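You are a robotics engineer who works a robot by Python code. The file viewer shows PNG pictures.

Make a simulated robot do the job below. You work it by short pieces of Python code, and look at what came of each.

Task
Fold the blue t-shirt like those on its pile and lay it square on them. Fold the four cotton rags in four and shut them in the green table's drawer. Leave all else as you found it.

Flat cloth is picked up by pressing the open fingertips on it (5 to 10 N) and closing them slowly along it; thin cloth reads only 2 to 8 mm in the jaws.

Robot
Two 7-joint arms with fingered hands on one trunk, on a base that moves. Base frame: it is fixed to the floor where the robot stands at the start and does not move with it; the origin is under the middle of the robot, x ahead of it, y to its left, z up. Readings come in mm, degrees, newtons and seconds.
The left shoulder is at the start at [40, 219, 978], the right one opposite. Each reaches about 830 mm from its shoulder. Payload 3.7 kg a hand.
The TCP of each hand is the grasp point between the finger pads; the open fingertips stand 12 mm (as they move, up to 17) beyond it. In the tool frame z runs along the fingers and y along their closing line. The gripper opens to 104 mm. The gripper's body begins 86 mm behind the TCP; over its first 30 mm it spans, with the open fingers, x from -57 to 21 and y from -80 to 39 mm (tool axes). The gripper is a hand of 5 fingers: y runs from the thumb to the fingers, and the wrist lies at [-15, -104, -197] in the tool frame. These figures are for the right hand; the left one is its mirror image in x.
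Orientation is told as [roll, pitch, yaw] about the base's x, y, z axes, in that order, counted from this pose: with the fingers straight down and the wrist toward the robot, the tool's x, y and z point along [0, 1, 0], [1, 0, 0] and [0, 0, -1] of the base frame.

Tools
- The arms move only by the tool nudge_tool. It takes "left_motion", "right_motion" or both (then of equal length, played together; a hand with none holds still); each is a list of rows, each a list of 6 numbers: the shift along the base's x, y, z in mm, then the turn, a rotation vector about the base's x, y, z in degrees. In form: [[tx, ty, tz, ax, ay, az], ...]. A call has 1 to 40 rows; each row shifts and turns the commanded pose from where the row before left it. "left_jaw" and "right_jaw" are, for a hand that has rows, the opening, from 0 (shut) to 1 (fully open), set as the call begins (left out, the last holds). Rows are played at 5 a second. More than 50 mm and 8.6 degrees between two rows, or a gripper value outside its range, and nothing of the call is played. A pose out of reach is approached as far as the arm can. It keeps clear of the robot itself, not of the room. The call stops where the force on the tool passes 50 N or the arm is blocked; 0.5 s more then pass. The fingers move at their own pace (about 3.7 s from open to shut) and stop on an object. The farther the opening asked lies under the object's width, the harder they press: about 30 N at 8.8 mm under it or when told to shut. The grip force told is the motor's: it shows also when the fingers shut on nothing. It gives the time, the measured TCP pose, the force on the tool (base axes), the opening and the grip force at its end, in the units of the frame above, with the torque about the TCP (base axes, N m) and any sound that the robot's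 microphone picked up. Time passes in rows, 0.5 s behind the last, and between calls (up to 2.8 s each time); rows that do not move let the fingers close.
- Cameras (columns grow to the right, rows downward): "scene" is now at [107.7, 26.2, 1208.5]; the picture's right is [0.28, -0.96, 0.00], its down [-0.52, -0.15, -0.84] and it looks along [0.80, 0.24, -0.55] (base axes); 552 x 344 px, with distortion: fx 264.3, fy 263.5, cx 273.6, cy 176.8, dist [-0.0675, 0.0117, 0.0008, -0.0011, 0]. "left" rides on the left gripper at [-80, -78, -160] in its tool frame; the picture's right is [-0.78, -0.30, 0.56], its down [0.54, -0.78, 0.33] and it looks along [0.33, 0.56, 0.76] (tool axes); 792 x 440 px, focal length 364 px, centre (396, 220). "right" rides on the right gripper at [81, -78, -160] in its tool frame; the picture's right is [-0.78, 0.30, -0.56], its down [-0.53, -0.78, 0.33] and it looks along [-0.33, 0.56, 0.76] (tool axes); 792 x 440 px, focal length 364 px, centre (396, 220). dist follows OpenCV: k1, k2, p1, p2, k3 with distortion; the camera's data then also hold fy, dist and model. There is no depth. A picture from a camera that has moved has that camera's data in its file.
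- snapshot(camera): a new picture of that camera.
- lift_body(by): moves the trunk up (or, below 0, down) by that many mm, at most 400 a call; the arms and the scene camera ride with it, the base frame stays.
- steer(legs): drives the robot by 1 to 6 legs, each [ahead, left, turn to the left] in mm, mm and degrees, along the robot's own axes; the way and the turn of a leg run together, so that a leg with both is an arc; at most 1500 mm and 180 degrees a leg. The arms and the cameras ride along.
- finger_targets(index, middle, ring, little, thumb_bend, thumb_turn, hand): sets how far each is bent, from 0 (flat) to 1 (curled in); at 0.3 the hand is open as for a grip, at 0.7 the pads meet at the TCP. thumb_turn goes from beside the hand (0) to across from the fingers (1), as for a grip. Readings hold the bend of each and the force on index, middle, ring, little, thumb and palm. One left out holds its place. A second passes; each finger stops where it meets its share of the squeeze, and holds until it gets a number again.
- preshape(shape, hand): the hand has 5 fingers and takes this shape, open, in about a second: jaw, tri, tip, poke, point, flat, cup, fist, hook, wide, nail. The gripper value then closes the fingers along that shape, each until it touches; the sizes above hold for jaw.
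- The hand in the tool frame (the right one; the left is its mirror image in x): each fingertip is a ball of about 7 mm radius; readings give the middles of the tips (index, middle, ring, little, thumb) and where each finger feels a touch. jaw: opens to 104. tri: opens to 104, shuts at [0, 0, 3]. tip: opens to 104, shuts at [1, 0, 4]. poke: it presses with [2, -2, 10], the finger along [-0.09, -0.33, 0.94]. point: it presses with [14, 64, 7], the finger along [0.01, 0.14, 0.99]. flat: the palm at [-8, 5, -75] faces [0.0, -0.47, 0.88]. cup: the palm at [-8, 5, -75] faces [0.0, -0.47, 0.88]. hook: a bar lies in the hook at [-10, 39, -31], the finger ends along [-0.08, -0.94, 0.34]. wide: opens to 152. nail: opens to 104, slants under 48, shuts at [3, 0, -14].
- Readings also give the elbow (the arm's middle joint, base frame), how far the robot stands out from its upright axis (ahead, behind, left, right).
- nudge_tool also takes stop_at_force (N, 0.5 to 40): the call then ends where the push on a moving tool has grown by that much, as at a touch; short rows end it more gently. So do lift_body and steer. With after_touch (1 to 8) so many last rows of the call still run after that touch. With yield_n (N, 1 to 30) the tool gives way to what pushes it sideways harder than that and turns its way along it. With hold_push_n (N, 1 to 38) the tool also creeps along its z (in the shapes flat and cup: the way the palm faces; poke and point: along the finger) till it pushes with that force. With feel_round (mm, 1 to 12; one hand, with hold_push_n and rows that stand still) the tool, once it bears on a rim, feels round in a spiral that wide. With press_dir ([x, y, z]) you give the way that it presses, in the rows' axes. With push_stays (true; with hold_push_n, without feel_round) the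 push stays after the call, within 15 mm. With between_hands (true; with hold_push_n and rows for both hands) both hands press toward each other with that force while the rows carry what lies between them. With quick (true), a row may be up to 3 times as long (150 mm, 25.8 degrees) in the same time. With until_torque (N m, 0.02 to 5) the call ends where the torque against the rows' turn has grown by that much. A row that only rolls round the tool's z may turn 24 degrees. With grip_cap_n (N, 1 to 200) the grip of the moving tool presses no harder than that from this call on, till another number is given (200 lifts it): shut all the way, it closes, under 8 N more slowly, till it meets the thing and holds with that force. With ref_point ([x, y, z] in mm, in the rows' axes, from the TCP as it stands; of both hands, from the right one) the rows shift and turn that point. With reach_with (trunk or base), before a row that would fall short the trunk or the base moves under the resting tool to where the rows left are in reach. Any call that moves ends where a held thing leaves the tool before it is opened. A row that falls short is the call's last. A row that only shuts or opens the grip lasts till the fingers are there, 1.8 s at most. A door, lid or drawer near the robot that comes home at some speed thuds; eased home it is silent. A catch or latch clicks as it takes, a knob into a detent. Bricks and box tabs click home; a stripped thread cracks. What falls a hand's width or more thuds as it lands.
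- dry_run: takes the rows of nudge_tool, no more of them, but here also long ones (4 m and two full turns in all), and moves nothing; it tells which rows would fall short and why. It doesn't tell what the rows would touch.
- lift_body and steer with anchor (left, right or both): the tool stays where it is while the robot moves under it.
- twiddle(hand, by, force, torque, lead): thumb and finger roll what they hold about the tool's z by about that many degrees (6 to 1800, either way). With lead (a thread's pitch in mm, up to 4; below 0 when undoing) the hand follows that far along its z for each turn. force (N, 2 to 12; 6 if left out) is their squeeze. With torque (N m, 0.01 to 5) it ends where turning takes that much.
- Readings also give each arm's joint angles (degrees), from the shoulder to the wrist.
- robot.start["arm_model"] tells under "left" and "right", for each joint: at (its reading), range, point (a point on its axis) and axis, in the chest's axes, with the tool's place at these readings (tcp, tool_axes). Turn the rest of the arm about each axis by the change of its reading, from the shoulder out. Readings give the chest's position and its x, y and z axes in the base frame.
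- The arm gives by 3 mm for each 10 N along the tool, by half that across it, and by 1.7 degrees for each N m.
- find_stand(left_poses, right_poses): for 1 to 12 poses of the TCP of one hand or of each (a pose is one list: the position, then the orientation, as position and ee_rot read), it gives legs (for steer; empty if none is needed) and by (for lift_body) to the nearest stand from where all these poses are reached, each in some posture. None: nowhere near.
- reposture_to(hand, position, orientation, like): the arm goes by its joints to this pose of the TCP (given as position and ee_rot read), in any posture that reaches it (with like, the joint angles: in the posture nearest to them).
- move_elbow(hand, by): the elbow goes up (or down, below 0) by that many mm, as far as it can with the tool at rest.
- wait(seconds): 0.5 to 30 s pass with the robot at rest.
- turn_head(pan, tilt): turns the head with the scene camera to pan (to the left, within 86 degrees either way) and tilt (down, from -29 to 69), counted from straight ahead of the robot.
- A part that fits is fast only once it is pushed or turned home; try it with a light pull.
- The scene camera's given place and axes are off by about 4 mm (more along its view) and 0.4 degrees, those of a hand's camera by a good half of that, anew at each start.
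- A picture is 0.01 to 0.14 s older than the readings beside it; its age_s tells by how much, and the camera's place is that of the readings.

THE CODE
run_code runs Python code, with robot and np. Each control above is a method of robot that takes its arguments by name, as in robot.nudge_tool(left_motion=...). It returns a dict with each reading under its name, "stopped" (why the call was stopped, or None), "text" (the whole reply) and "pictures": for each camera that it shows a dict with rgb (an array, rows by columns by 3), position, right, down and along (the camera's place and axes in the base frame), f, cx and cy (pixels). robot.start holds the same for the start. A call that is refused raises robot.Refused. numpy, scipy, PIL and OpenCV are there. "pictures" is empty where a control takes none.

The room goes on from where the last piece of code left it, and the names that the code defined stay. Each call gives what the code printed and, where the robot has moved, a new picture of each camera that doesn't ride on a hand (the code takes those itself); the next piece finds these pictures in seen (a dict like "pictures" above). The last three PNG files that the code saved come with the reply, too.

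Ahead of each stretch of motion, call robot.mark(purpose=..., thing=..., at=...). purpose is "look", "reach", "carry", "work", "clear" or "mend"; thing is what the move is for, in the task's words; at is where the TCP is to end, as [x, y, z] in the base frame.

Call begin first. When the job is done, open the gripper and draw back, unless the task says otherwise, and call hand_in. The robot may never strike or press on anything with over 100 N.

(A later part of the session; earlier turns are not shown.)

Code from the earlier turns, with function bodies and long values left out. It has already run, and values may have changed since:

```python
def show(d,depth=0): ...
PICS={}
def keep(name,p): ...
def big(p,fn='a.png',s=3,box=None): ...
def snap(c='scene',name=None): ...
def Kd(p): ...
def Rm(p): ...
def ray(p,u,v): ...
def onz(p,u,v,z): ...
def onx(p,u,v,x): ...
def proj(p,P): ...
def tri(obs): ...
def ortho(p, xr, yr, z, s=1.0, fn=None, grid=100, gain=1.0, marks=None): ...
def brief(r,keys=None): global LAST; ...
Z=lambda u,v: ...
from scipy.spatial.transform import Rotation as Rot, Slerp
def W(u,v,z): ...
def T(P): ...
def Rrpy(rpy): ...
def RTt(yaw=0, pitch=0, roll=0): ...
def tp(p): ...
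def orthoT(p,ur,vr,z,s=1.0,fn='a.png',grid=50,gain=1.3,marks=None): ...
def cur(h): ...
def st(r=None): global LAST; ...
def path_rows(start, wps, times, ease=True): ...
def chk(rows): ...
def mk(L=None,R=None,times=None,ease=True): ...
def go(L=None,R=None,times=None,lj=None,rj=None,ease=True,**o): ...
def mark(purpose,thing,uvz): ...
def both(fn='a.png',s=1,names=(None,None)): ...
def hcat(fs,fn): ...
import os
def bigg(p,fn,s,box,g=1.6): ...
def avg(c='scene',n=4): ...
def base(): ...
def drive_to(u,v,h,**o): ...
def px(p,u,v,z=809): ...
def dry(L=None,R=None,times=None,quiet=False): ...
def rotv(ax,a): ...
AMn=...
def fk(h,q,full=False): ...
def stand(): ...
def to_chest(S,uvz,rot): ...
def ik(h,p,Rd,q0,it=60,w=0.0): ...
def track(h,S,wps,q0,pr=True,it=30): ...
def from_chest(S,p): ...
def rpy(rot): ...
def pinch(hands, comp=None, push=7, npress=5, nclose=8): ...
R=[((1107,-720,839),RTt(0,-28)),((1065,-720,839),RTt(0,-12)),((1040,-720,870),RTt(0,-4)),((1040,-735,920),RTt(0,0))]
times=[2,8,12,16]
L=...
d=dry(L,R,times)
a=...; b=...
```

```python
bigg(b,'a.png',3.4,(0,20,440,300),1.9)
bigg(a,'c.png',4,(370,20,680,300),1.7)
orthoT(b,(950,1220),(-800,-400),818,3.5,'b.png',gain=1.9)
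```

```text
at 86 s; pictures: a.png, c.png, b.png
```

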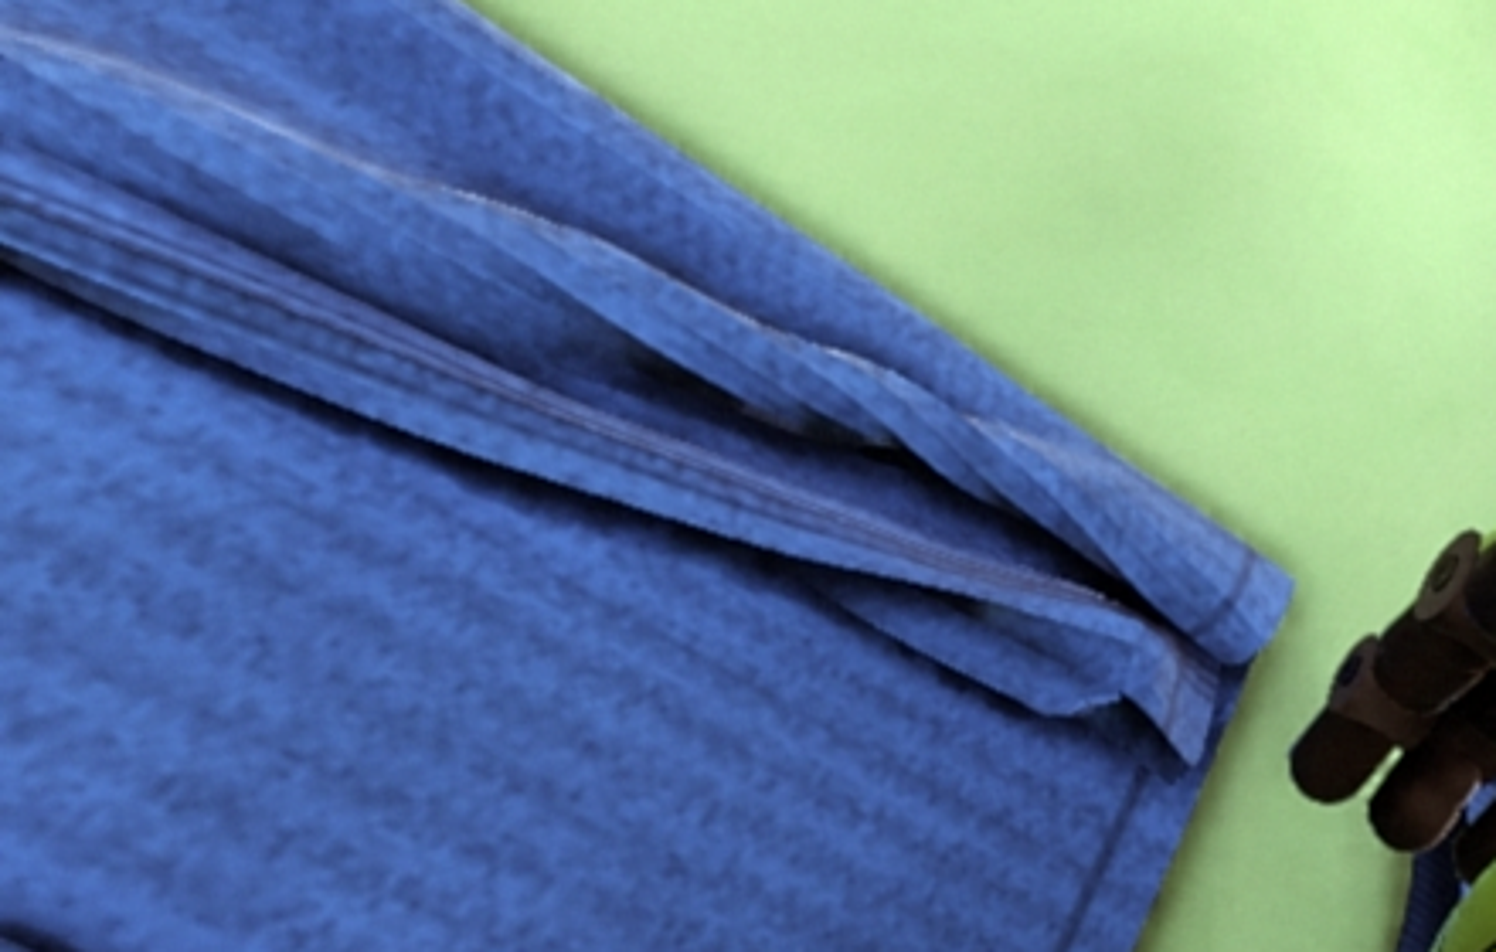

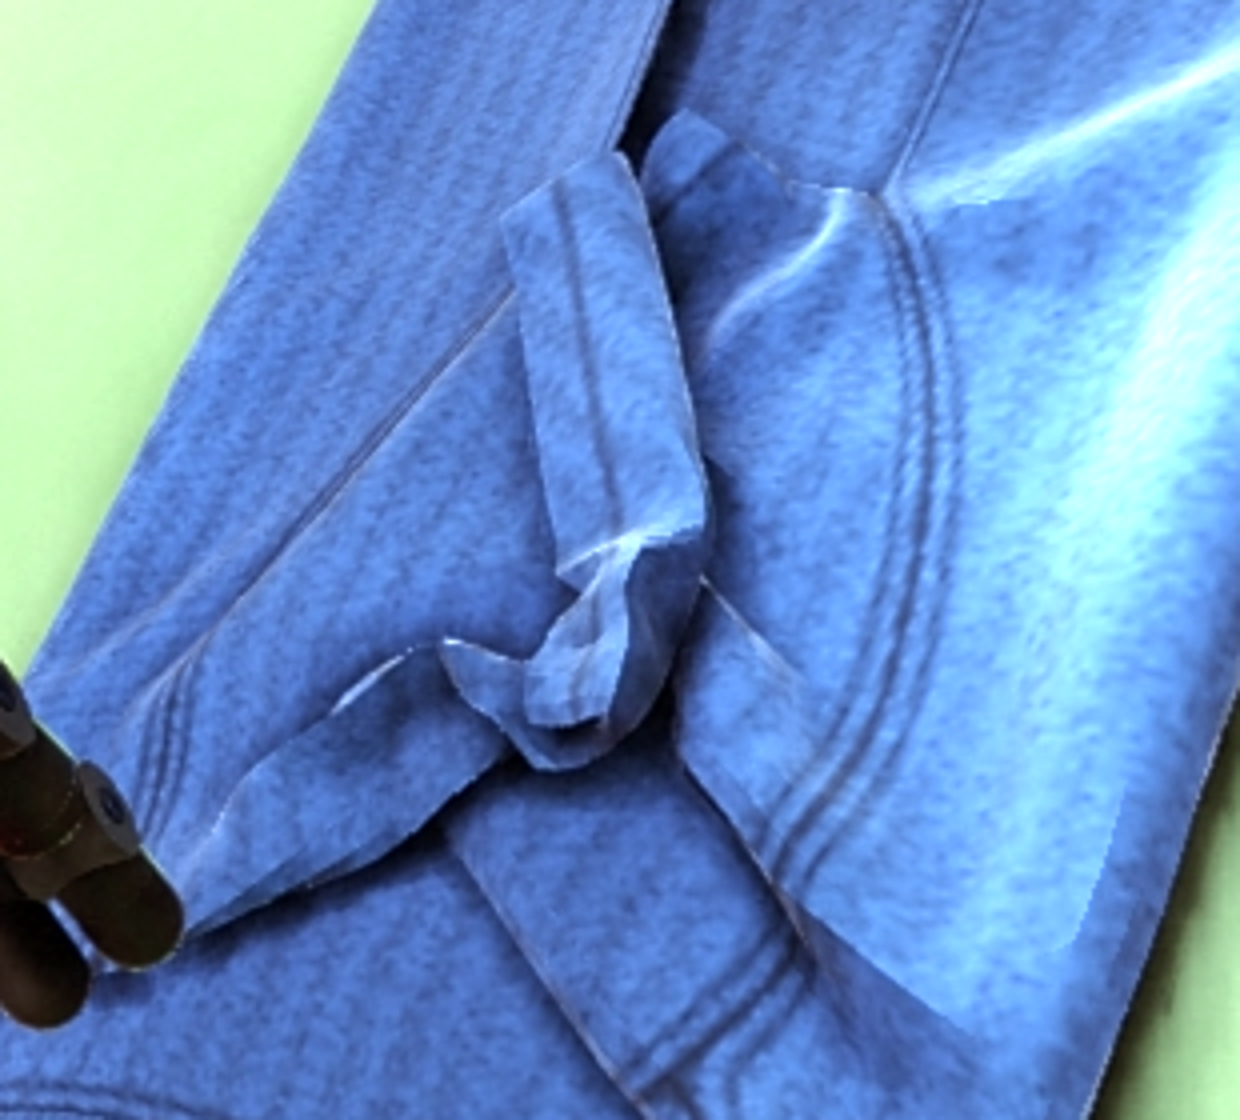

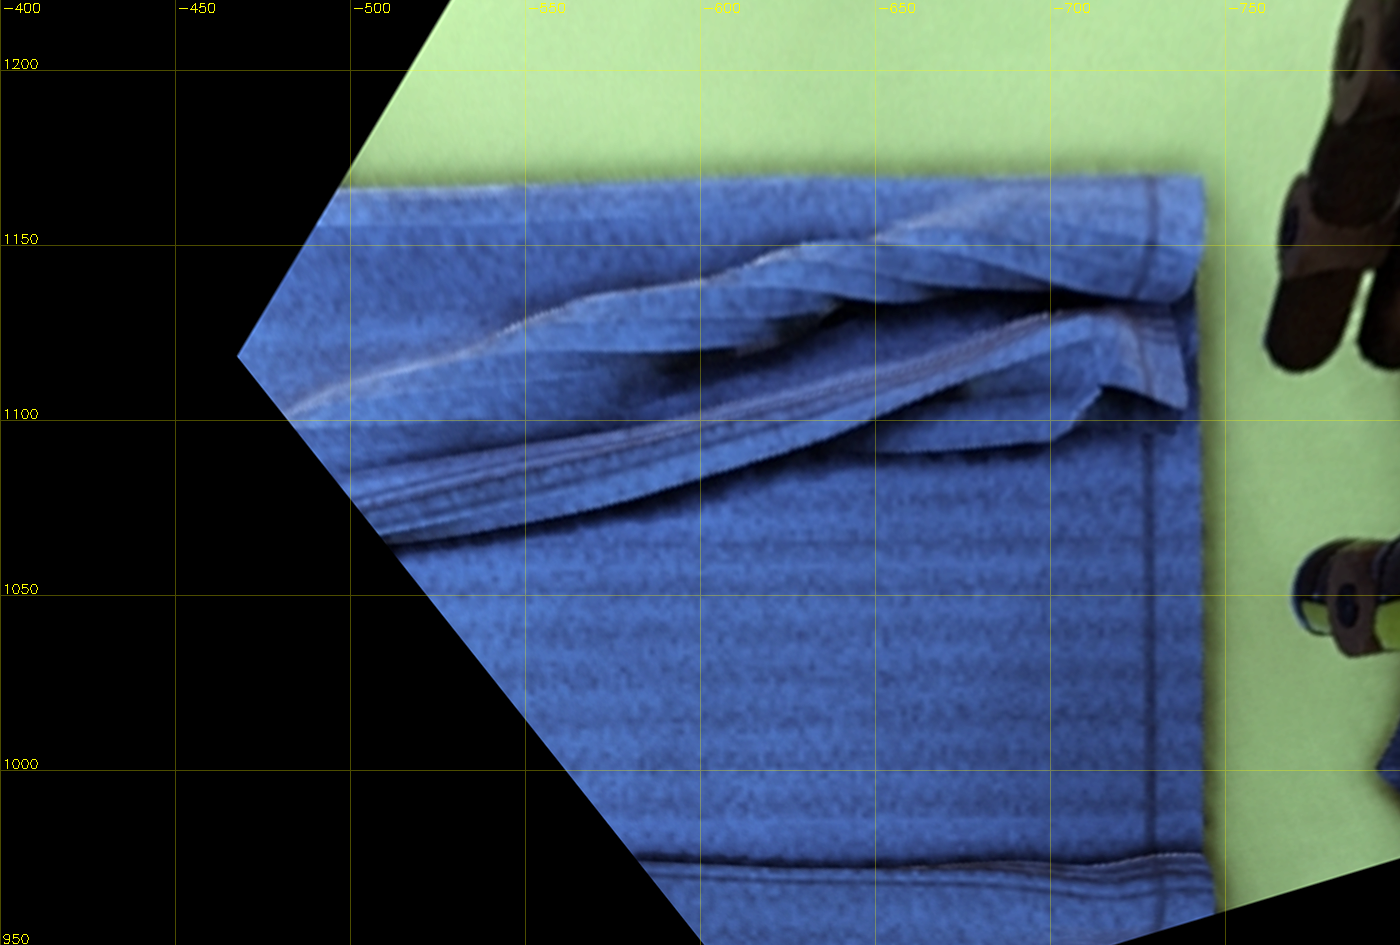

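```python
mark('mend','the blue t-shirt: pleat in the far flap',(1070,-700,826))
r=go(None,[((1106,-702,870),RTt()),((1110,-700,826),RTt()),((1068,-700,825),RTt()),((1062,-702,850),RTt()),((1040,-730,925),RTt(5))],[5,9,15,18,22],rj=0.06)
b=snap('right','r16'); orthoT(b,(850,1220),(-800,-400),815,2.5,'a.png',gain=1.7)
p=avg(n=2); PICS['s14']=p; orthoT(p,(800,1400),(-1200,50),812,1.3,'b.png')
```

```text
t=91.2 stopped=None base(u,v,h)=[ 663. -428.],-5.6 chestz=1198.0
  left: [974.8 -99.5 920.2] rot [ -0.2  -8.1 -42.2] F [0.1, -0.4, -0.2] w 32.0 g 0.1 ff [0.0, 0.1, 0.1, 0.0, 0.0, 0.1] elbow [ 637.   89. 1225.]
  right: [1039.2 -730.   925.4] rot [-0.2 -0.1  4.8] F [0.1, -0.2, -0.3] w 5.6 g 0.0 ff [0.0, 0.1, 0.0, 0.1, 0.0, 0.0] elbow [ 726. -958. 1126.]
  >> right joints allow a turn about the tool's z of: [110.0, -220.0]
at 91 s; pictures: scene, a.png, b.png
```

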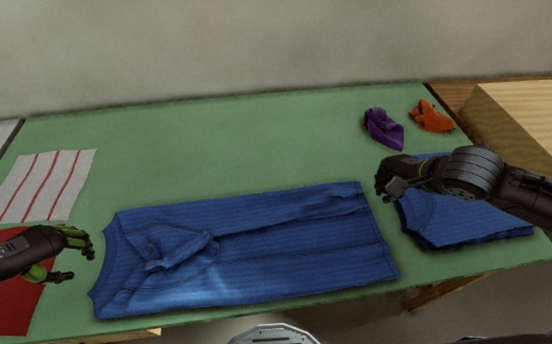

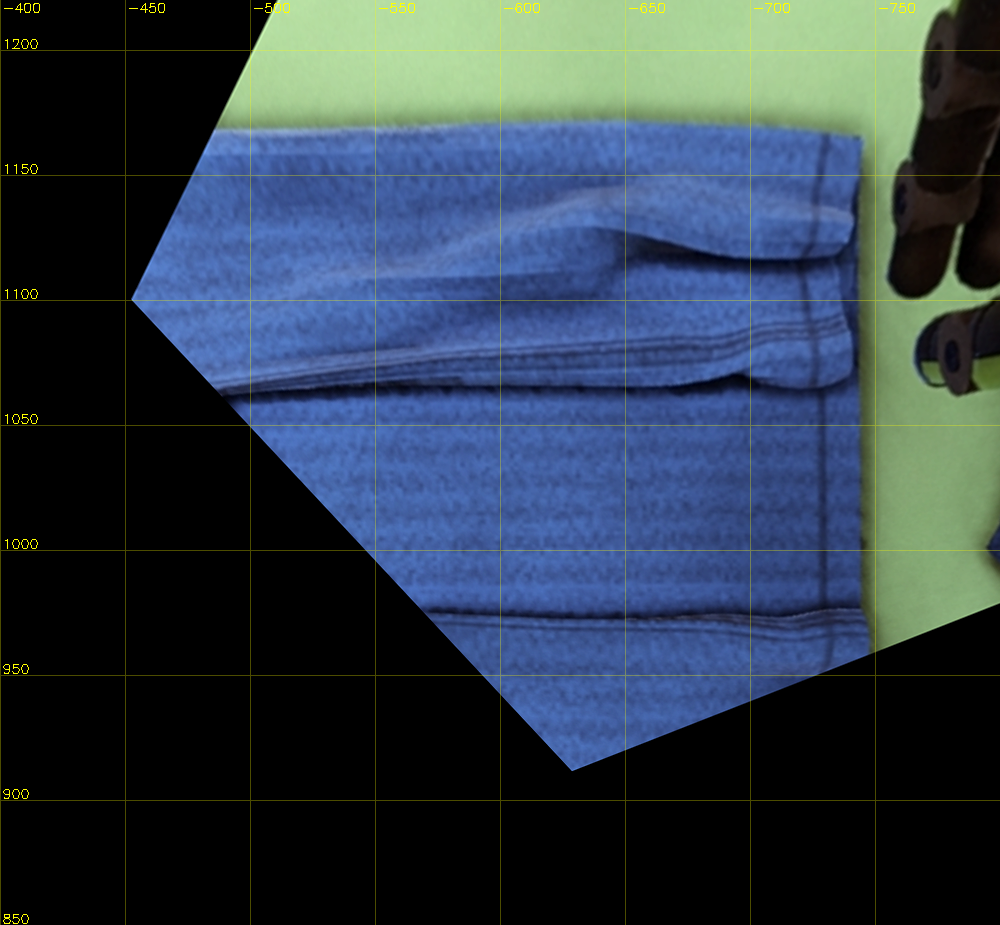

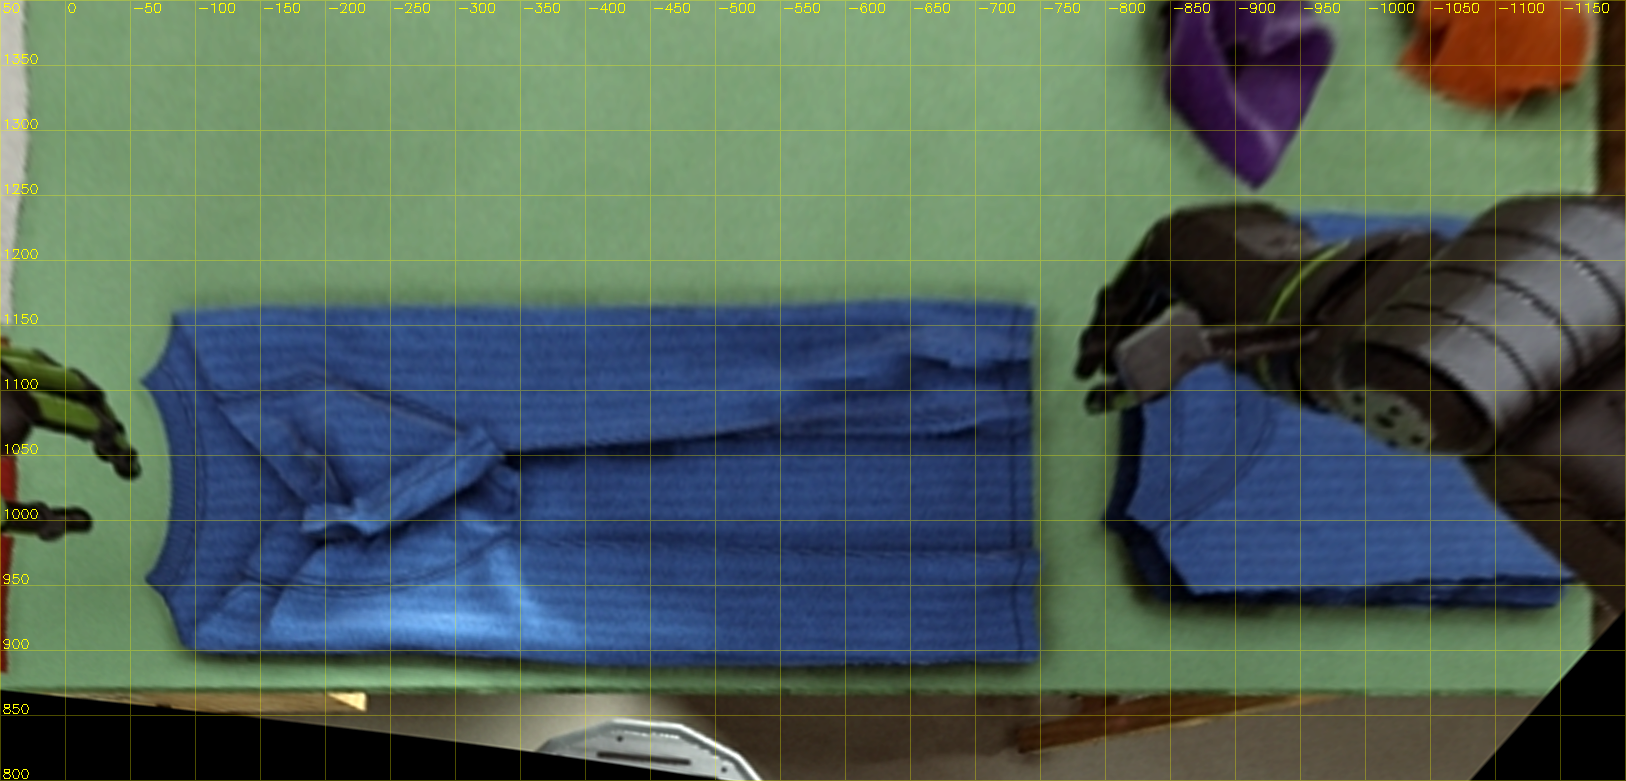

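```python
def emul(S,wps):
    # poses as seen from stand S=(u,v,h,z) -> equivalent poses from the present stand
    C=stand(); out=[]
    dR=Rot.from_euler('z',C[2]-S[2],degrees=True)
    for p,rot in wps:
        q=dR.apply(np.array(p,float)-[S[0],S[1],S[3]])+[C[0],C[1],C[3]]
        out.append((tuple(q),dR*rot))
    return out
zc=stand()[3]
SA=(590,-850,35,zc); SB=(590,-480,35,zc)
def pair(v,z,pitch=0,yaw=90,ul=917,ur=1141): return ((ul,v,z),RTt(yaw,pitch)),((ur,v,z),RTt(yaw,pitch))
def test(segs,n0=10,n=4):
    L=[];R=[]
    for S,ps in segs:
        L+=emul(S,[p[0] for p in ps]); R+=emul(S,[p[1] for p in ps])
    times=[n0+n*i for i in range(len(L))]; print(times)
    return dry(L,R,times),L,R
for SA,SB in (((590,-850,35,zc),(590,-480,35,zc)),((570,-900,42,zc),(570,-480,42,zc))):
    d,L,R=test([(SA,[pair(-712,920),pair(-712,817),pair(-680,920),pair(-600,1010,5)]),(SB,[pair(-230,1010,5),pair(-150,920,12),pair(-125,840,15),pair(-115,817)])])
    _=track('left',stand(),L,[57,35,-71,114,30,-87,70]); _=track('right',stand(),R,LAST['right_joint angles'])
```

```text
[10, 14, 18, 22, 26, 30, 34, 38]
{'left_motion': (73.2, 9.2), 'right_motion': (40.0, 4.5)} left hand would fall short: row 1, 2, 3, 4, 5, 6, 7, 8, 9, 10, 11, 12, 13, 14, 15, 16, 17, 18, 19, 20, 21, 22, 23, 24, 25, 26, 27, 28, 29, 30, 31, 32, 33, 34, 35, 36, 37, 38 (row 1: joint 4 at its end (1 is at the shoulder); short by 7.0 mm and 1.0 degrees; another posture of the arm reaches the last pose; with reach_with the robot looks for a place from which the rows are in reach)
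right hand would fall short: row 32, 33, 34, 35, 36, 37 (row 32: the arm is stretched; short by 6.0 mm and 0.0 degrees; another posture of the arm reaches the last pose; with reach_with the robot looks for a place from which the rows are in reach)
l [1002. -537.  920.] [  94.  -15. -108.   94.   82. -106.  163.] err 0 0 elbow [340. 117.  17.]
l [1002. -537.  817.] [  71.  -13. -108.   85.   59. -110.  158.] err 0 0 elbow [ 325.  127. -104.]
l [1022. -513.  920.] [  99.  -12. -113.   97.   85. -100.  162.] err 0 0 elbow [343. 136.  43.]
l [1074. -452. 1010.] [ 116.    4. -113.  104.   94.  -92.  148.] err 0 0 elbow [328. 224. 132.]
l [1074. -452. 1010.] [ 116.    4. -113.  104.   94.  -92.  148.] err 0 0 elbow [328. 224. 133.]
l [1126. -391.  920.] [  94.   21. -107.  102.   73.  -92.  137.] err 0 0 elbow [341. 315.  16.]
l [1143. -373.  840.] [ 76.  25. -98.  95.  59. -91. 129.] err 0 0 elbow [325. 336. -72.]
l [1149. -365.  817.] [  71.   19. -100.   93.   44. -101.  133.] err 0 0 elbow [ 326.  306. -104.]
r [1172. -683.  920.] [ 57.  49. -57.  91.  83. -63. -23.] err 0 0 elbow [ 232. -446. -111.]
r [1172. -683.  817.] [ 47.  44. -57.  82.  79. -53. -32.] err 0 0 elbow [ 222. -428. -155.]
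r [1192. -659.  920.] [ 59.  43. -57.  86.  80. -64. -22.] err 0 0 elbow [ 253. -424. -116.]
r [1244. -598. 1010.] [ 78.  28. -65.  71.  83. -74. -17.] err 0 0 elbow [ 323. -354.  -49.]
r [1244. -598. 1010.] [ 80.  29. -68.  71.  85. -72. -16.] err 0 0 elbow [ 323. -356.  -43.]
r [1297. -537.  920.] [ 78.   5. -70.  35.  79. -69. -29.] err 0 0 elbow [ 351. -226.  -59.]
r [1313. -518.  840.] [ 75. -11. -69.   5.  80. -61. -44.] err 23 0 elbow [ 338. -139.  -72.]
r [1319. -511.  817.] [ 70.  -7. -56.   8.  83. -50. -56.] err 1 0 elbow [ 337. -163.  -95.]
[10, 14, 18, 22, 26, 30, 34, 38]
{'left_motion': (77.3, 8.5), 'right_motion': (40.0, 3.8)} left hand would fall short: row 1, 2, 3, 4, 5, 6, 7, 8, 9, 10, 11, 12, 13, 14, 15, 16, 17, 18, 19, 20, 21, 22, 23, 24, 25, 26, 27, 28, 29, 30, 31, 32, 33, 34, 35, 36, 37, 38 (row 1: joint 3, 4, 7 at its end (1 is at the shoulder); short by 7.0 mm and 1.0 degrees; another posture of the arm reaches the last pose; with reach_with the robot looks for a place from which the rows are in reach)
right hand would fall short: row 34, 35 (row 34: the arm is stretched; short by 13.0 mm and 1.0 degrees; another posture of the arm reaches the last pose; with reach_with the robot looks for a place from which the rows are in reach)
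l [1036. -559.  920.] [  92.  -15. -107.   88.   74. -105.  150.] err 0 0 elbow [340. 118.   5.]
l [1036. -559.  817.] [  69.  -14. -105.   79.   51. -108.  145.] err 0 0 elbow [ 321.  124. -112.]
l [1060. -537.  920.] [  95.  -11. -110.   89.   76. -101.  148.] err 0 0 elbow [346. 138.  21.]
l [1119. -483. 1010.] [ 110.    2. -110.   93.   87.  -94.  135.] err 0 0 elbow [340. 212. 104.]
l [1082. -517. 1010.] [ 112.   -4. -109.   93.   91.  -94.  140.] err 0 0 elbow [333. 176. 113.]
l [1141. -463.  920.] [  93.   10. -105.   90.   73.  -91.  130.] err 0 0 elbow [355. 253.  10.]
l [1160. -446.  840.] [ 77.  13. -98.  83.  59. -89. 122.] err 0 0 elbow [344. 270. -74.]
l [1167. -439.  817.] [ 70.   8. -98.  81.  42. -98. 126.] err 0 0 elbow [ 336.  242. -109.]
r [1187. -724.  920.] [ 57.  50. -55.  86.  82. -62. -22.] err 0 0 elbow [ 226. -452. -108.]
r [1187. -724.  817.] [ 47.  45. -55.  78.  79. -52. -31.] err 0 0 elbow [ 219. -433. -152.]
r [1211. -703.  920.] [ 59.  44. -55.  81.  79. -63. -22.] err 0 0 elbow [ 249. -430. -113.]
r [1270. -649. 1010.] [ 78.  29. -63.  64.  81. -74. -19.] err 0 0 elbow [ 321. -359.  -47.]
r [1233. -682. 1010.] [ 78.  39. -65.  75.  85. -73. -16.] err 0 0 elbow [ 292. -406.  -46.]
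r [1292. -628.  920.] [ 76.  17. -69.  44.  79. -69. -26.] err 0 0 elbow [ 340. -295.  -67.]
r [1311. -612.  840.] [ 74.   0. -65.  12.  77. -62. -42.] err 7 1 elbow [ 346. -202.  -78.]
r [1318. -605.  817.] [ 64.  10. -57.  29.  78. -51. -44.] err 0 0 elbow [ 328. -257. -126.]
at 91 s; pictures: scene
```

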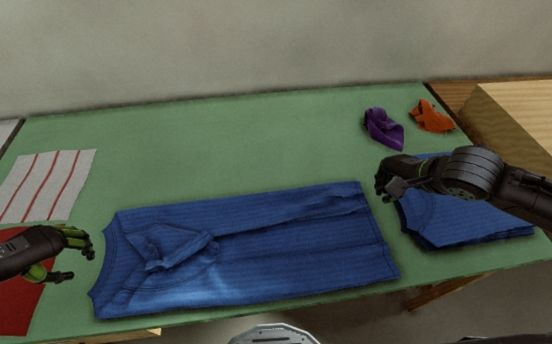

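```python
print(LAST['left_joint angles'],LAST['right_joint angles'])
def pair2(v,z,pitch=0,yl=80,yr=95,ul=917,ur=1141,du=0): return ((ul+du,v,z),RTt(yl,pitch)),((ur+du,v,z),RTt(yr,pitch))
def usage(h,S,wps):
    q0=[70,15,-95,95,50,-95,120] if h=='left' else [55,40,-57,85,80,-60,-20]
    res=track(h,S,wps,q0,False,22); m=AMn[h]['rg']
    marg=min(np.min(np.minimum(q-m[:,0],m[:,1]-q)) for q,e,ea,_ in res); err=max(e+ea for q,e,ea,_ in res)
    return round(marg),round(err),round(min(q[3] for q,_,_,_ in res))
for h in (35,45,55):
  for u in (540,570,600):
    vA=-1150+np.sqrt(max(405**2-(915-u)**2,0))
    for zc2 in (1198,):
        SA=(u,vA,h,zc2); ps=[pair2(-712,817),pair2(-620,990,du=-15)]
        print('A',np.round(SA),usage('left',SA,[p[0] for p in ps]),usage('right',SA,[p[1] for p in ps]),end=' | ')
        SB=(u+30,vA+420,h,zc2); ps=[pair2(-200,980,du=15),pair2(-125,840,5),pair2(-115,817)]
        print('B',usage('left',SB,[p[0] for p in ps]),usage('right',SB,[p[1] for p in ps]))
```

```text
[75.0, 115.5, -103.1, 131.6, -72.0, 25.8, 138.0] [37.8, 74.1, -49.9, 132.4, 46.1, -64.4, 49.2]
A [ 540. -997.   35. 1198.] (14, 0, 86) (20, 18, 22) | B (17, 0, 86) (17, 109, 22)
A [ 570. -938.   35. 1198.] (9, 0, 92) (39, 0, 53) | B (16, 0, 98) (19, 37, 22)
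A [ 600. -895.   35. 1198.] (5, 0, 96) (45, 0, 74) | B (15, 0, 106) (27, 0, 37)
A [ 540. -997.   45. 1198.] (17, 0, 76) (38, 0, 40) | B (19, 0, 74) (4, 60, 6)
A [ 570. -938.   45. 1198.] (10, 0, 84) (45, 0, 69) | B (18, 0, 88) (25, 0, 27)
A [ 600. -895.   45. 1198.] (6, 0, 90) (45, 0, 86) | B (18, 0, 98) (45, 0, 58)
A [ 540. -997.   55. 1198.] (7, 0, 66) (45, 0, 59) | B (18, 0, 61) (20, 23, 22)
A [ 570. -938.   55. 1198.] (6, 0, 76) (46, 0, 82) | B (17, 0, 78) (48, 0, 52)
A [ 600. -895.   55. 1198.] (4, 0, 83) (47, 0, 95) | B (15, 0, 89) (48, 0, 72)
at 91 s; pictures: none, as the robot has not moved
```

```python
def drive_to(u,v,h,**o):
    p,h0=base(); d=np.array([u,v])-p; th=np.radians(h-h0)
    a=np.radians(h0)+th/2; k=1/np.sinc(th/2/np.pi)
    c,s=np.cos(a),np.sin(a)
    leg=[float(k*(c*d[0]+s*d[1])),float(k*(-s*d[0]+c*d[1])),float(h-h0)]
    print('leg',np.round(leg,1))
    r=robot.steer(legs=[leg],**o); st(r); return r
SA=(565,-950,45,zc)
pl,pr=pair2(-712,920)
qL=track('left',SA,[pl],[70,15,-95,95,50,-95,120])[0][0]
q0=np.array(LAST['left_joint angles'])
def simj(h,S,q0,q1,n=9):
    for s in np.linspace(0,1,n):
        p,Rr,pts,_=fk(h,q0+(q1-q0)*s,True); print(from_chest(S,p).round(),Rr[:,2].round(2),'cam',from_chest(S,p+Rr@[81 if h=='right' else -81,-78,-160]).round(),'elbow',from_chest(S,pts[3]).round(),'wrist',from_chest(S,pts[5]).round())
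simj('left',SA,q0,qL)
```

```text
l [ 917 -712  920] [  92.   -9. -107.   91.   66.  -99.  136.] err 0 0 elbow [349. 151.   6.]
[ 508. -501.  921.] [ 0.11 -0.09 -0.99] cam [ 421. -595. 1069.] elbow [ 147. -642. 1225.] wrist [ 376. -505. 1102.]
[ 623. -478.  954.] [ 0.26 -0.35 -0.9 ] cam [ 503. -566. 1081.] elbow [ 189. -570. 1202.] wrist [ 443. -478. 1087.]
[ 723. -458.  985.] [ 0.35 -0.52 -0.78] cam [ 590. -546. 1098.] elbow [ 250. -512. 1185.] wrist [ 520. -468. 1079.]
[ 811. -449. 1000.] [ 0.41 -0.6  -0.69] cam [ 680. -538. 1116.] elbow [ 326. -472. 1174.] wrist [ 602. -477. 1076.]
[ 884. -458.  995.] [ 0.42 -0.61 -0.67] cam [ 770. -547. 1127.] elbow [ 410. -453. 1171.] wrist [ 683. -507. 1080.]
[ 939. -494.  974.] [ 0.39 -0.56 -0.74] cam [ 854. -578. 1128.] elbow [ 496. -456. 1174.] wrist [ 758. -558. 1088.]
[ 965. -554.  946.] [ 0.29 -0.45 -0.85] cam [ 923. -634. 1120.] elbow [ 578. -483. 1182.] wrist [ 819. -628. 1099.]
[ 957. -631.  925.] [ 0.15 -0.26 -0.95] cam [ 969. -711. 1103.] elbow [ 650. -531. 1193.] wrist [ 863. -715. 1109.]
[ 917. -712.  920.] [-0.  0. -1.] cam [ 983. -803. 1080.] elbow [ 705. -596. 1204.] wrist [ 884. -812. 1117.]
at 91 s; pictures: none, as the robot has not moved
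```

```python
mark('reach','the blue t-shirt: hem corners',(917,-712,818))
r=drive_to(565,-950,45)
pl,pr=pair2(-712,900)
d=dry(None,[pr],[9])
if 'every row is in reach' in d['text']:
    r=go(None,[pr],[9],rj=0.29)
    r=robot.reposture_to(hand='left',position=[float(x) for x in W(*pl[0])],orientation=rpy(pl[1]),like=[float(x) for x in qL]); st(r); print(r['left_joint angles'])
    a,b=both('a.png',1,('l17','r17'))
    p=avg(n=1); PICS['s15']=p
```

```text
leg [-277.6 -473.6   50.6]
t=94.8 stopped=None base(u,v,h)=[ 568. -960.],44.9 chestz=1198.0
  left: [ 511.3 -512.3  920.9] rot [-0.1 -8.2  8.1] F [0.1, 0.3, -0.1] w 32.0 g 0.0 ff [0.1, 0.0, 0.1, 0.1, 0.0, 0.1] elbow [ 151. -652. 1225.]
  right: [1037.9 -865.1  925. ] rot [-0.2 -0.  55.1] F [0.2, 0.0, -0.1] w 5.6 g 0.1 ff [0.0, 0.0, 0.1, 0.1, 0.0, 0.1] elbow [ 1013. -1252.  1126.]
{'right_motion': (25.8, 5.5)} every row is in reach
t=97.2 stopped=None base(u,v,h)=[ 568. -960.],44.9 chestz=1197.6
  left: [ 511.4 -511.2  920. ] rot [-0.2 -8.2  8.1] F [0.4, 0.3, -0.2] w 32.0 g 0.2 ff [0.0, 0.0, 0.0, 0.0, 0.0, 0.1] elbow [ 151. -653. 1225.]
  right: [1141.  -710.7  899.7] rot [ 0.1 -0.  95.3] F [0.1, -0.1, 0.1] w 30.0 g 0.2 ff [0.0, 0.1, 0.0, 0.1, 0.0, 0.1] elbow [ 1043. -1080.  1075.]
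  >> right joints allow a turn about the tool's z of: [170.0, -60.0]
t=102.3 stopped=None base(u,v,h)=[ 568. -960.],44.9 chestz=1197.6
  left: [ 918.  -712.2  900.3] rot [ 0.2 -0.1 80. ] F [-0.1, 0.0, 0.0] w 32.0 g 0.2 ff [0.0, 0.1, 0.0, 0.1, 0.0, 0.0] elbow [ 692. -593. 1139.]
  right: [1142.2 -711.7  898.7] rot [ 0.1 -0.1 95.2] F [0.1, -0.1, -0.3] w 30.0 g 0.1 ff [0.0, 0.1, 0.0, 0.1, 0.0, 0.1] elbow [ 1043. -1082.  1075.]
[79.7, -4.8, -98.5, 91.8, 51.8, -108.1, 130.4]
at 102 s; pictures: scene, a.png
```

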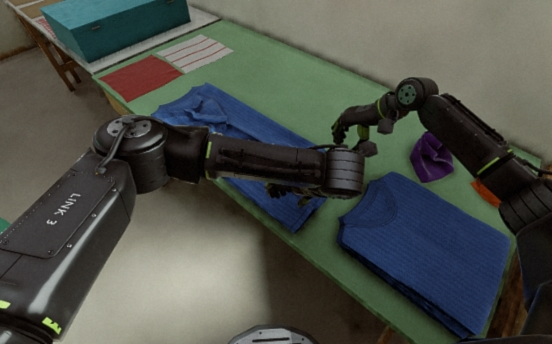

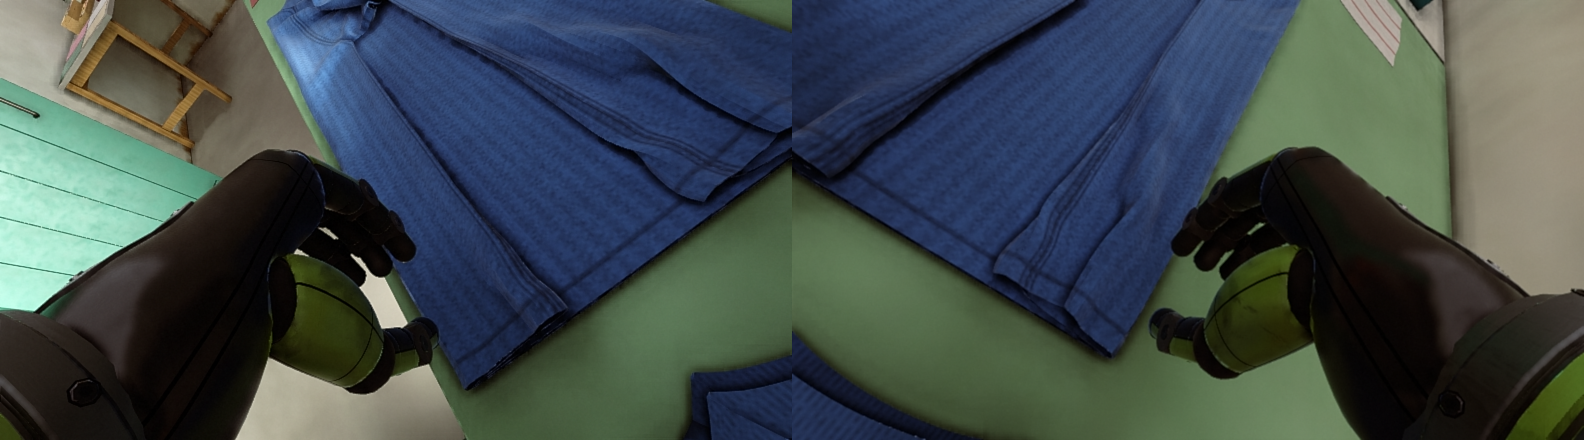

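```python
print('near hem',px(a,467,389,812),'far hem',px(b,1112-792,357,812))
p=avg(n=4); PICS['s15']=p
s12=PICS['s12']; s7=PICS['s7']
orthoT(p,(880,1300),(-1250,-700),838,1.5,'t1.png',gain=1.7); orthoT(s12,(880,1300),(-1250,-700),838,1.5,'t2.png',gain=1.7); hcat(['t1.png','t2.png'],'b.png')
orthoT(a,(850,1220),(-850,-550),812,2,'t1.png',gain=1.7); orthoT(b,(850,1220),(-850,-550),812,2,'t2.png',gain=1.7); hcat(['t1.png','t2.png'],'a.png')
os.remove('t1.png'); os.remove('t2.png')
bigg(p,'c.png',6,(320,160,540,344),1.8)
```

```text
near hem [ 885.9 -751.9  812. ] far hem [1155.4 -739.7  812. ]
at 102 s; pictures: b.png, a.png, c.png
```

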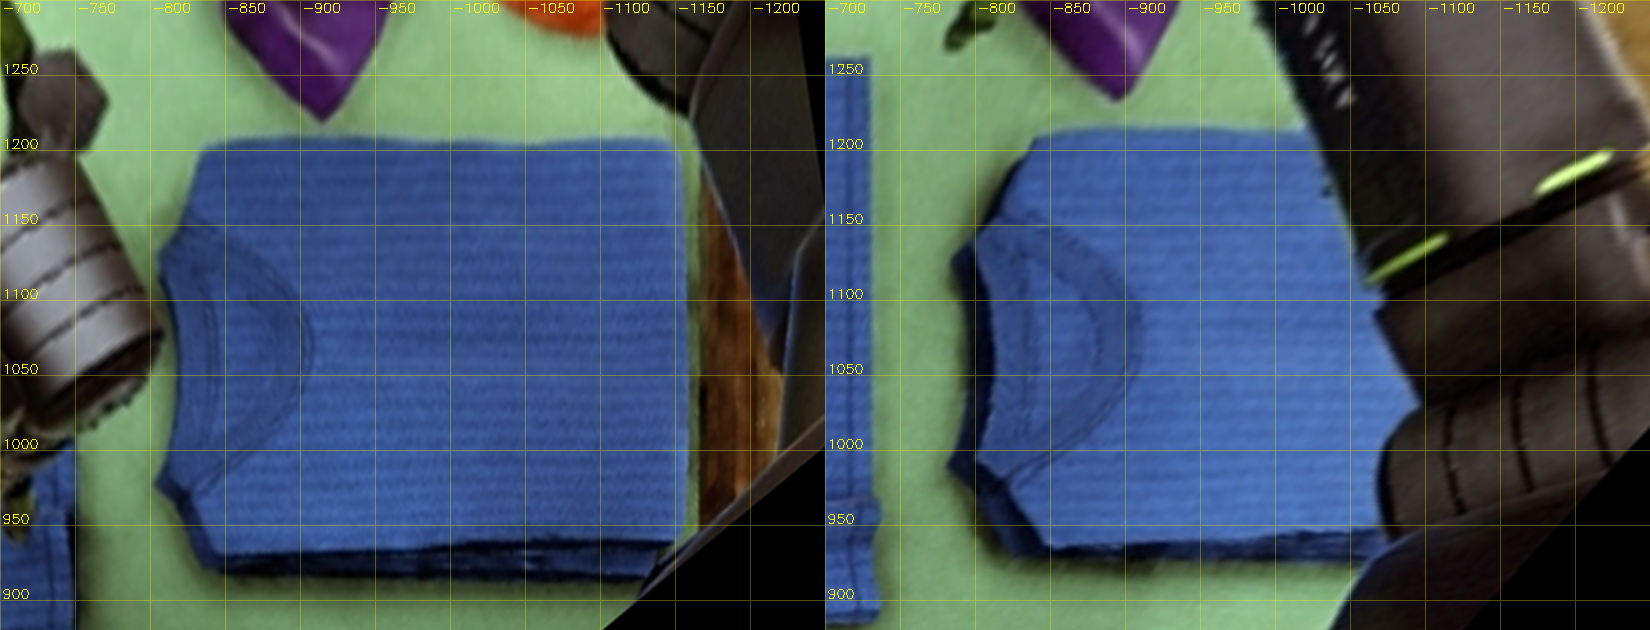

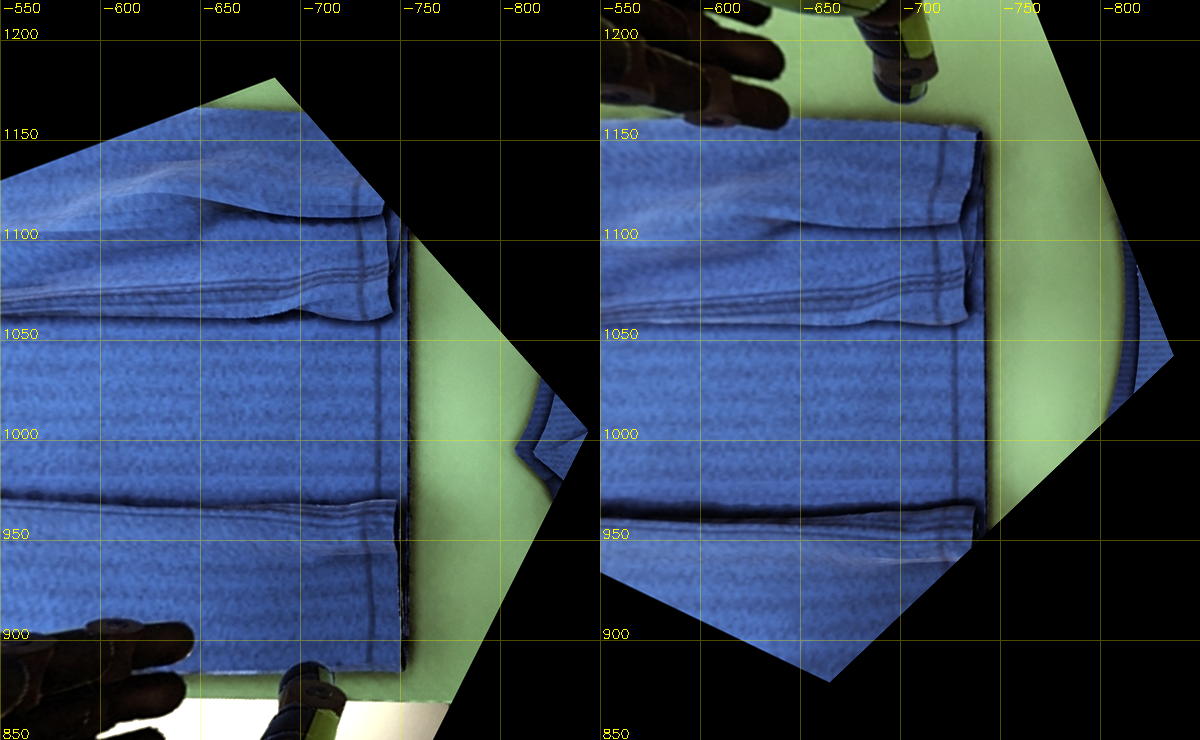

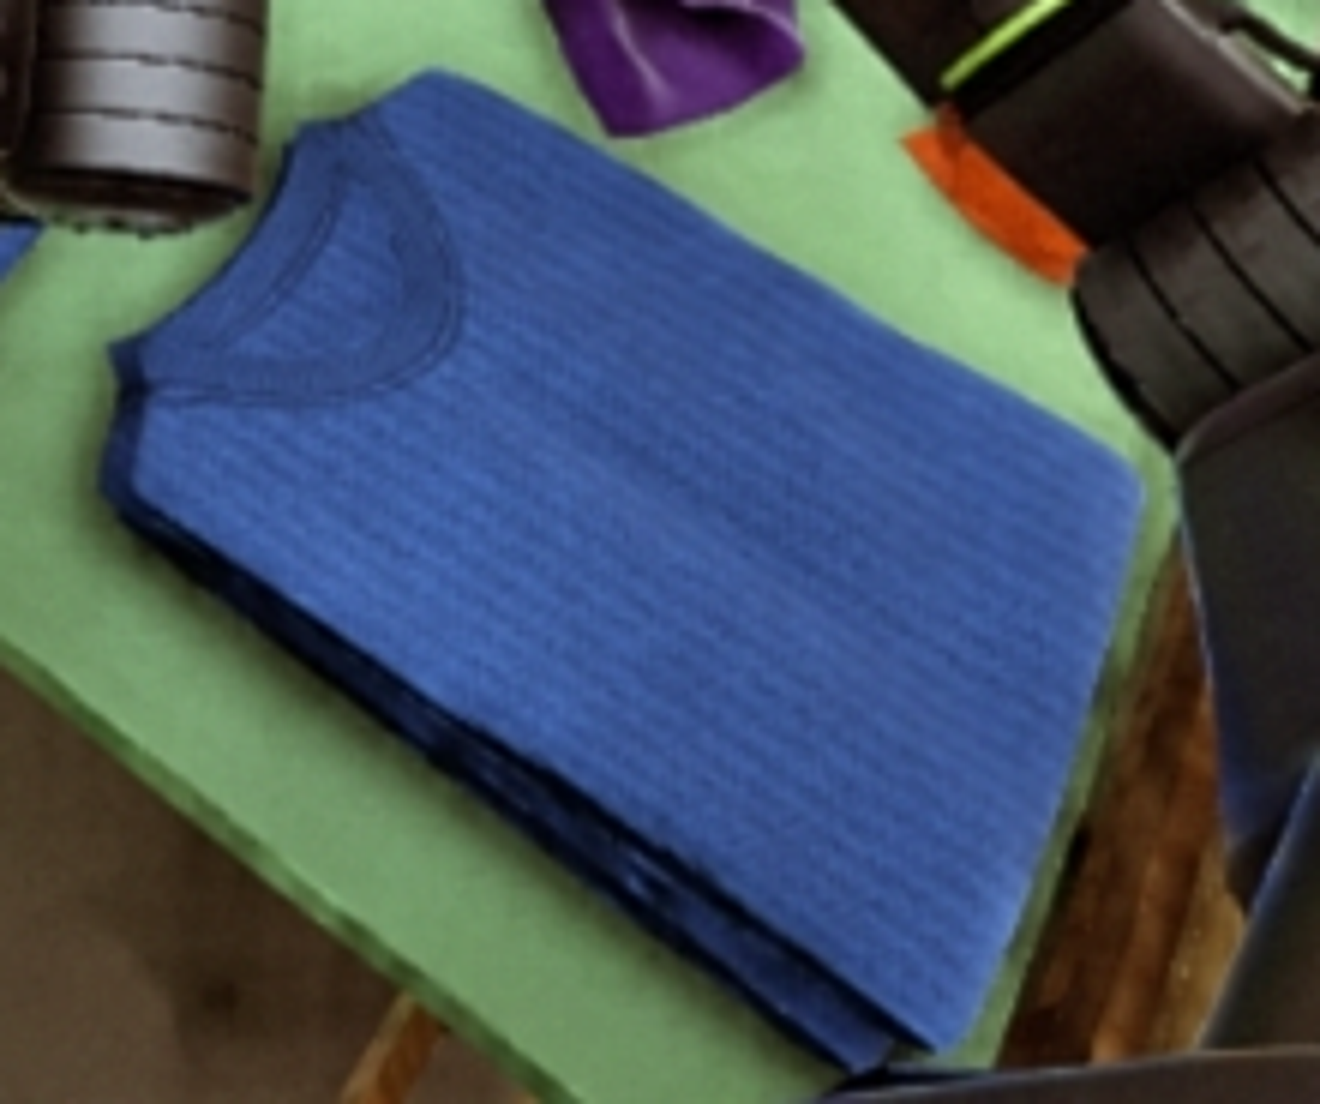

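```python
r=go([((915,-720,830),RTt(82))],[((1129,-709,830),RTt(94))],[5],lj=0.29,rj=0.29)
mark('work','the blue t-shirt: pinch the hem',(915,-705,817))
r=pinch(['left','right'],{'left':15,'right':15},npress=6)
mark('work','the blue t-shirt: fold the hem up to the shoulders',(915,-135,845))
r=go([((915,-698,875),RTt(82))],[((1129,-688,875),RTt(94))],[5])
a,b=both('a.png',1,('l18','r18'))
```

```text
t=104.3 stopped=None base(u,v,h)=[ 568. -960.],44.9 chestz=1197.5
  left: [ 914.2 -720.3  829.4] rot [-0.2  0.4 81.9] F [0.4, -0.1, 0.2] w 32.0 g 0.1 ff [0.1, 0.1, 0.0, 0.0, 0.0, 0.1] elbow [ 680. -612. 1071.]
  right: [1128.3 -708.4  831.3] rot [ 0.   0.2 94.1] F [0.2, -0.2, -0.1] w 30.0 g 0.0 ff [0.0, 0.0, 0.0, 0.1, 0.1, 0.0] elbow [ 1030. -1079.  1047.]
  >> left joints allow a turn about the tool's z of: [110.0, -60.0]
  >> right joints allow a turn about the tool's z of: [150.0, -50.0]
t=105.7 stopped=None base(u,v,h)=[ 568. -960.],44.9 chestz=1197.8
  left: [ 914.7 -720.2  817.7] rot [-0.3  0.3 81.9] F [-0.1, 0.3, 5.7] w 32.0 g 0.0 ff [0.0, 0.1, 0.1, 0.0, 0.0, 0.0] elbow [ 679. -614. 1065.]
  right: [1128.  -707.4  821.1] rot [-0.1  0.  94.1] F [-0.2, -0.7, 5.7] w 30.4 g 0.1 ff [0.0, 0.0, 0.0, 0.1, 0.0, 0.0] elbow [ 1027. -1077.  1043.]
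  >> left joints allow a turn about the tool's z of: [120.0, -60.0]
  >> right joints allow a turn about the tool's z of: [140.0, -50.0]
t=107.9 stopped=None base(u,v,h)=[ 568. -960.],44.9 chestz=1197.9
  left: [ 916.5 -706.   818.7] rot [-0.3  0.4 81.9] F [0.4, -1.5, 6.4] w 0.0 g 29.6 ff [0.0, 0.1, 0.0, 0.0, 0.1, 0.1] elbow [ 674. -607. 1067.]
  right: [1126.4 -692.   821.5] rot [ 0.   0.  94.1] F [-0.4, 0.1, 7.0] w 0.0 g 30.4 ff [0.1, 0.0, 0.1, 0.1, 0.0, 0.0] elbow [ 1025. -1061.  1042.]
  >> left joints allow a turn about the tool's z of: [110.0, -60.0]
  >> right joints allow a turn about the tool's z of: [140.0, -50.0]
t=109.4 stopped=None base(u,v,h)=[ 568. -960.],44.9 chestz=1198.1
  left: [ 915.1 -696.8  872.5] rot [ 0.1  0.1 81.9] F [0.5, 0.0, -0.3] w 0.0 g 30.0 ff [0.1, 0.0, 0.0, 0.0, 0.0, 0.1] elbow [ 673. -594. 1085.]
  right: [1129.2 -689.5  871.2] rot [-0.1 -0.1 93.7] F [-0.1, 0.3, -0.8] w 0.0 g 29.4 ff [0.1, 0.0, 0.0, 0.0, 0.0, 0.0] elbow [ 1035. -1065.  1060.]
  >> left joints allow a turn about the tool's z of: [110.0, -60.0]
  >> right joints allow a turn about the tool's z of: [150.0, -50.0]
at 110 s; pictures: scene, a.png
```

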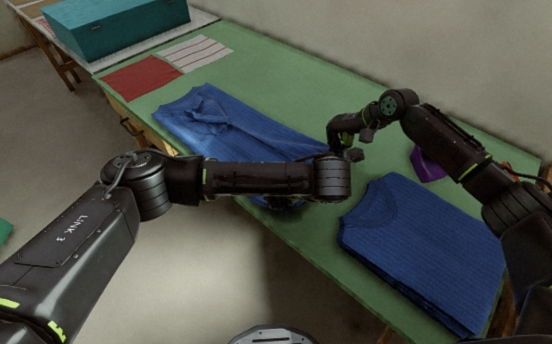

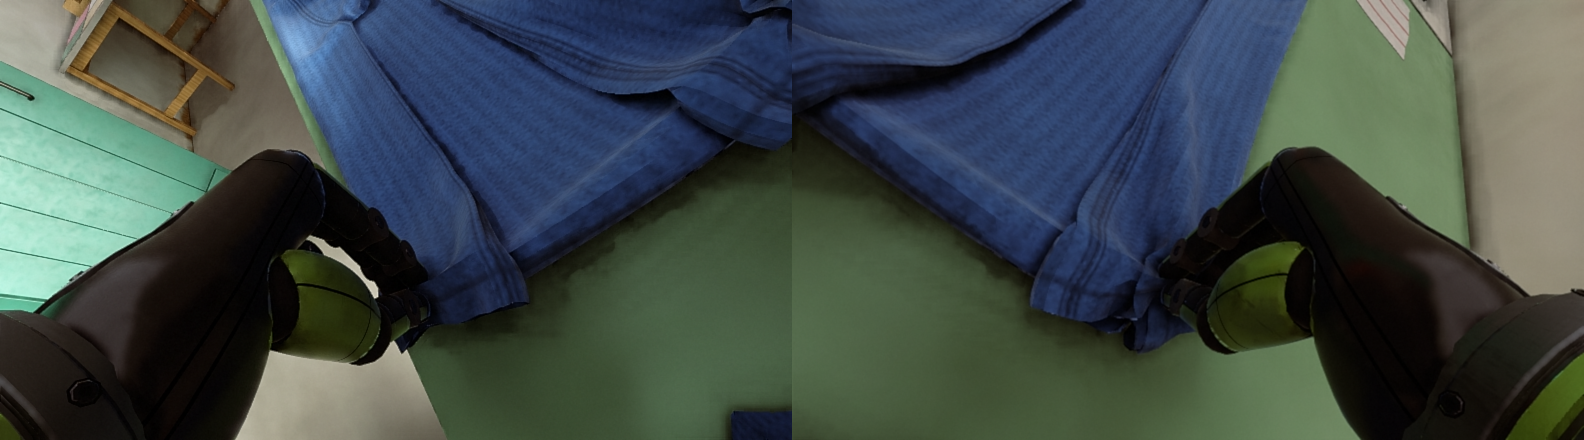

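```python
L=[((912,-668,935),RTt(82,2)),((905,-615,990),RTt(82,5))]; R=[((1126,-658,935),RTt(94,2)),((1119,-605,990),RTt(94,5))]
d=dry(L,R,[3,7])
if 'every row is in reach' in d['text']:
    r=go(L,R,[3,7])
    p0,h0=base()
    r=drive_to(p0[0]+27,p0[1]+410,h0)
    a,b=both('a.png',1,('l19','r19'))
    p=avg(n=1); orthoT(p,(800,1300),(-700,50),812,1.6,'b.png')
```

```text
{'left_motion': (24.7, 0.7), 'right_motion': (25.6, 0.7)} every row is in reach
t=111.8 stopped=None base(u,v,h)=[ 568. -960.],44.9 chestz=1195.4
  left: [ 904.7 -615.2  990.3] rot [ 0.1  4.5 82.1] F [0.4, 0.1, -0.6] w 0.0 g 30.1 ff [0.1, 0.0, 0.0, 0.0, 0.0, 0.0] elbow [ 638. -530. 1220.]
  right: [1119.4 -604.7  989.9] rot [ 0.   5.4 94.1] F [-0.2, -0.1, -0.3] w 0.0 g 30.1 ff [0.0, 0.0, 0.1, 0.0, 0.0, 0.1] elbow [1032. -957. 1132.]
  >> left joints allow a turn about the tool's z of: [240.0, -100.0]
  >> right joints allow a turn about the tool's z of: [120.0, -30.0]
leg [308.5 271.4   0. ]
t=115.0 stopped=None base(u,v,h)=[ 605. -554.],44.4 chestz=1195.5
  left: [ 940.5 -206.1  989.8] rot [ 0.2  4.5 81.9] F [0.3, 0.2, -0.2] w 0.0 g 29.8 ff [0.0, 0.0, 0.0, 0.0, 0.0, 0.0] elbow [ 675. -121. 1220.]
  right: [1155.2 -196.2  990.3] rot [-0.1  5.3 93.9] F [0.1, -0.1, -0.4] w 0.0 g 30.3 ff [0.0, 0.0, 0.0, 0.0, 0.0, 0.0] elbow [1067. -549. 1132.]
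at 115 s; pictures: scene, a.png, b.png
```

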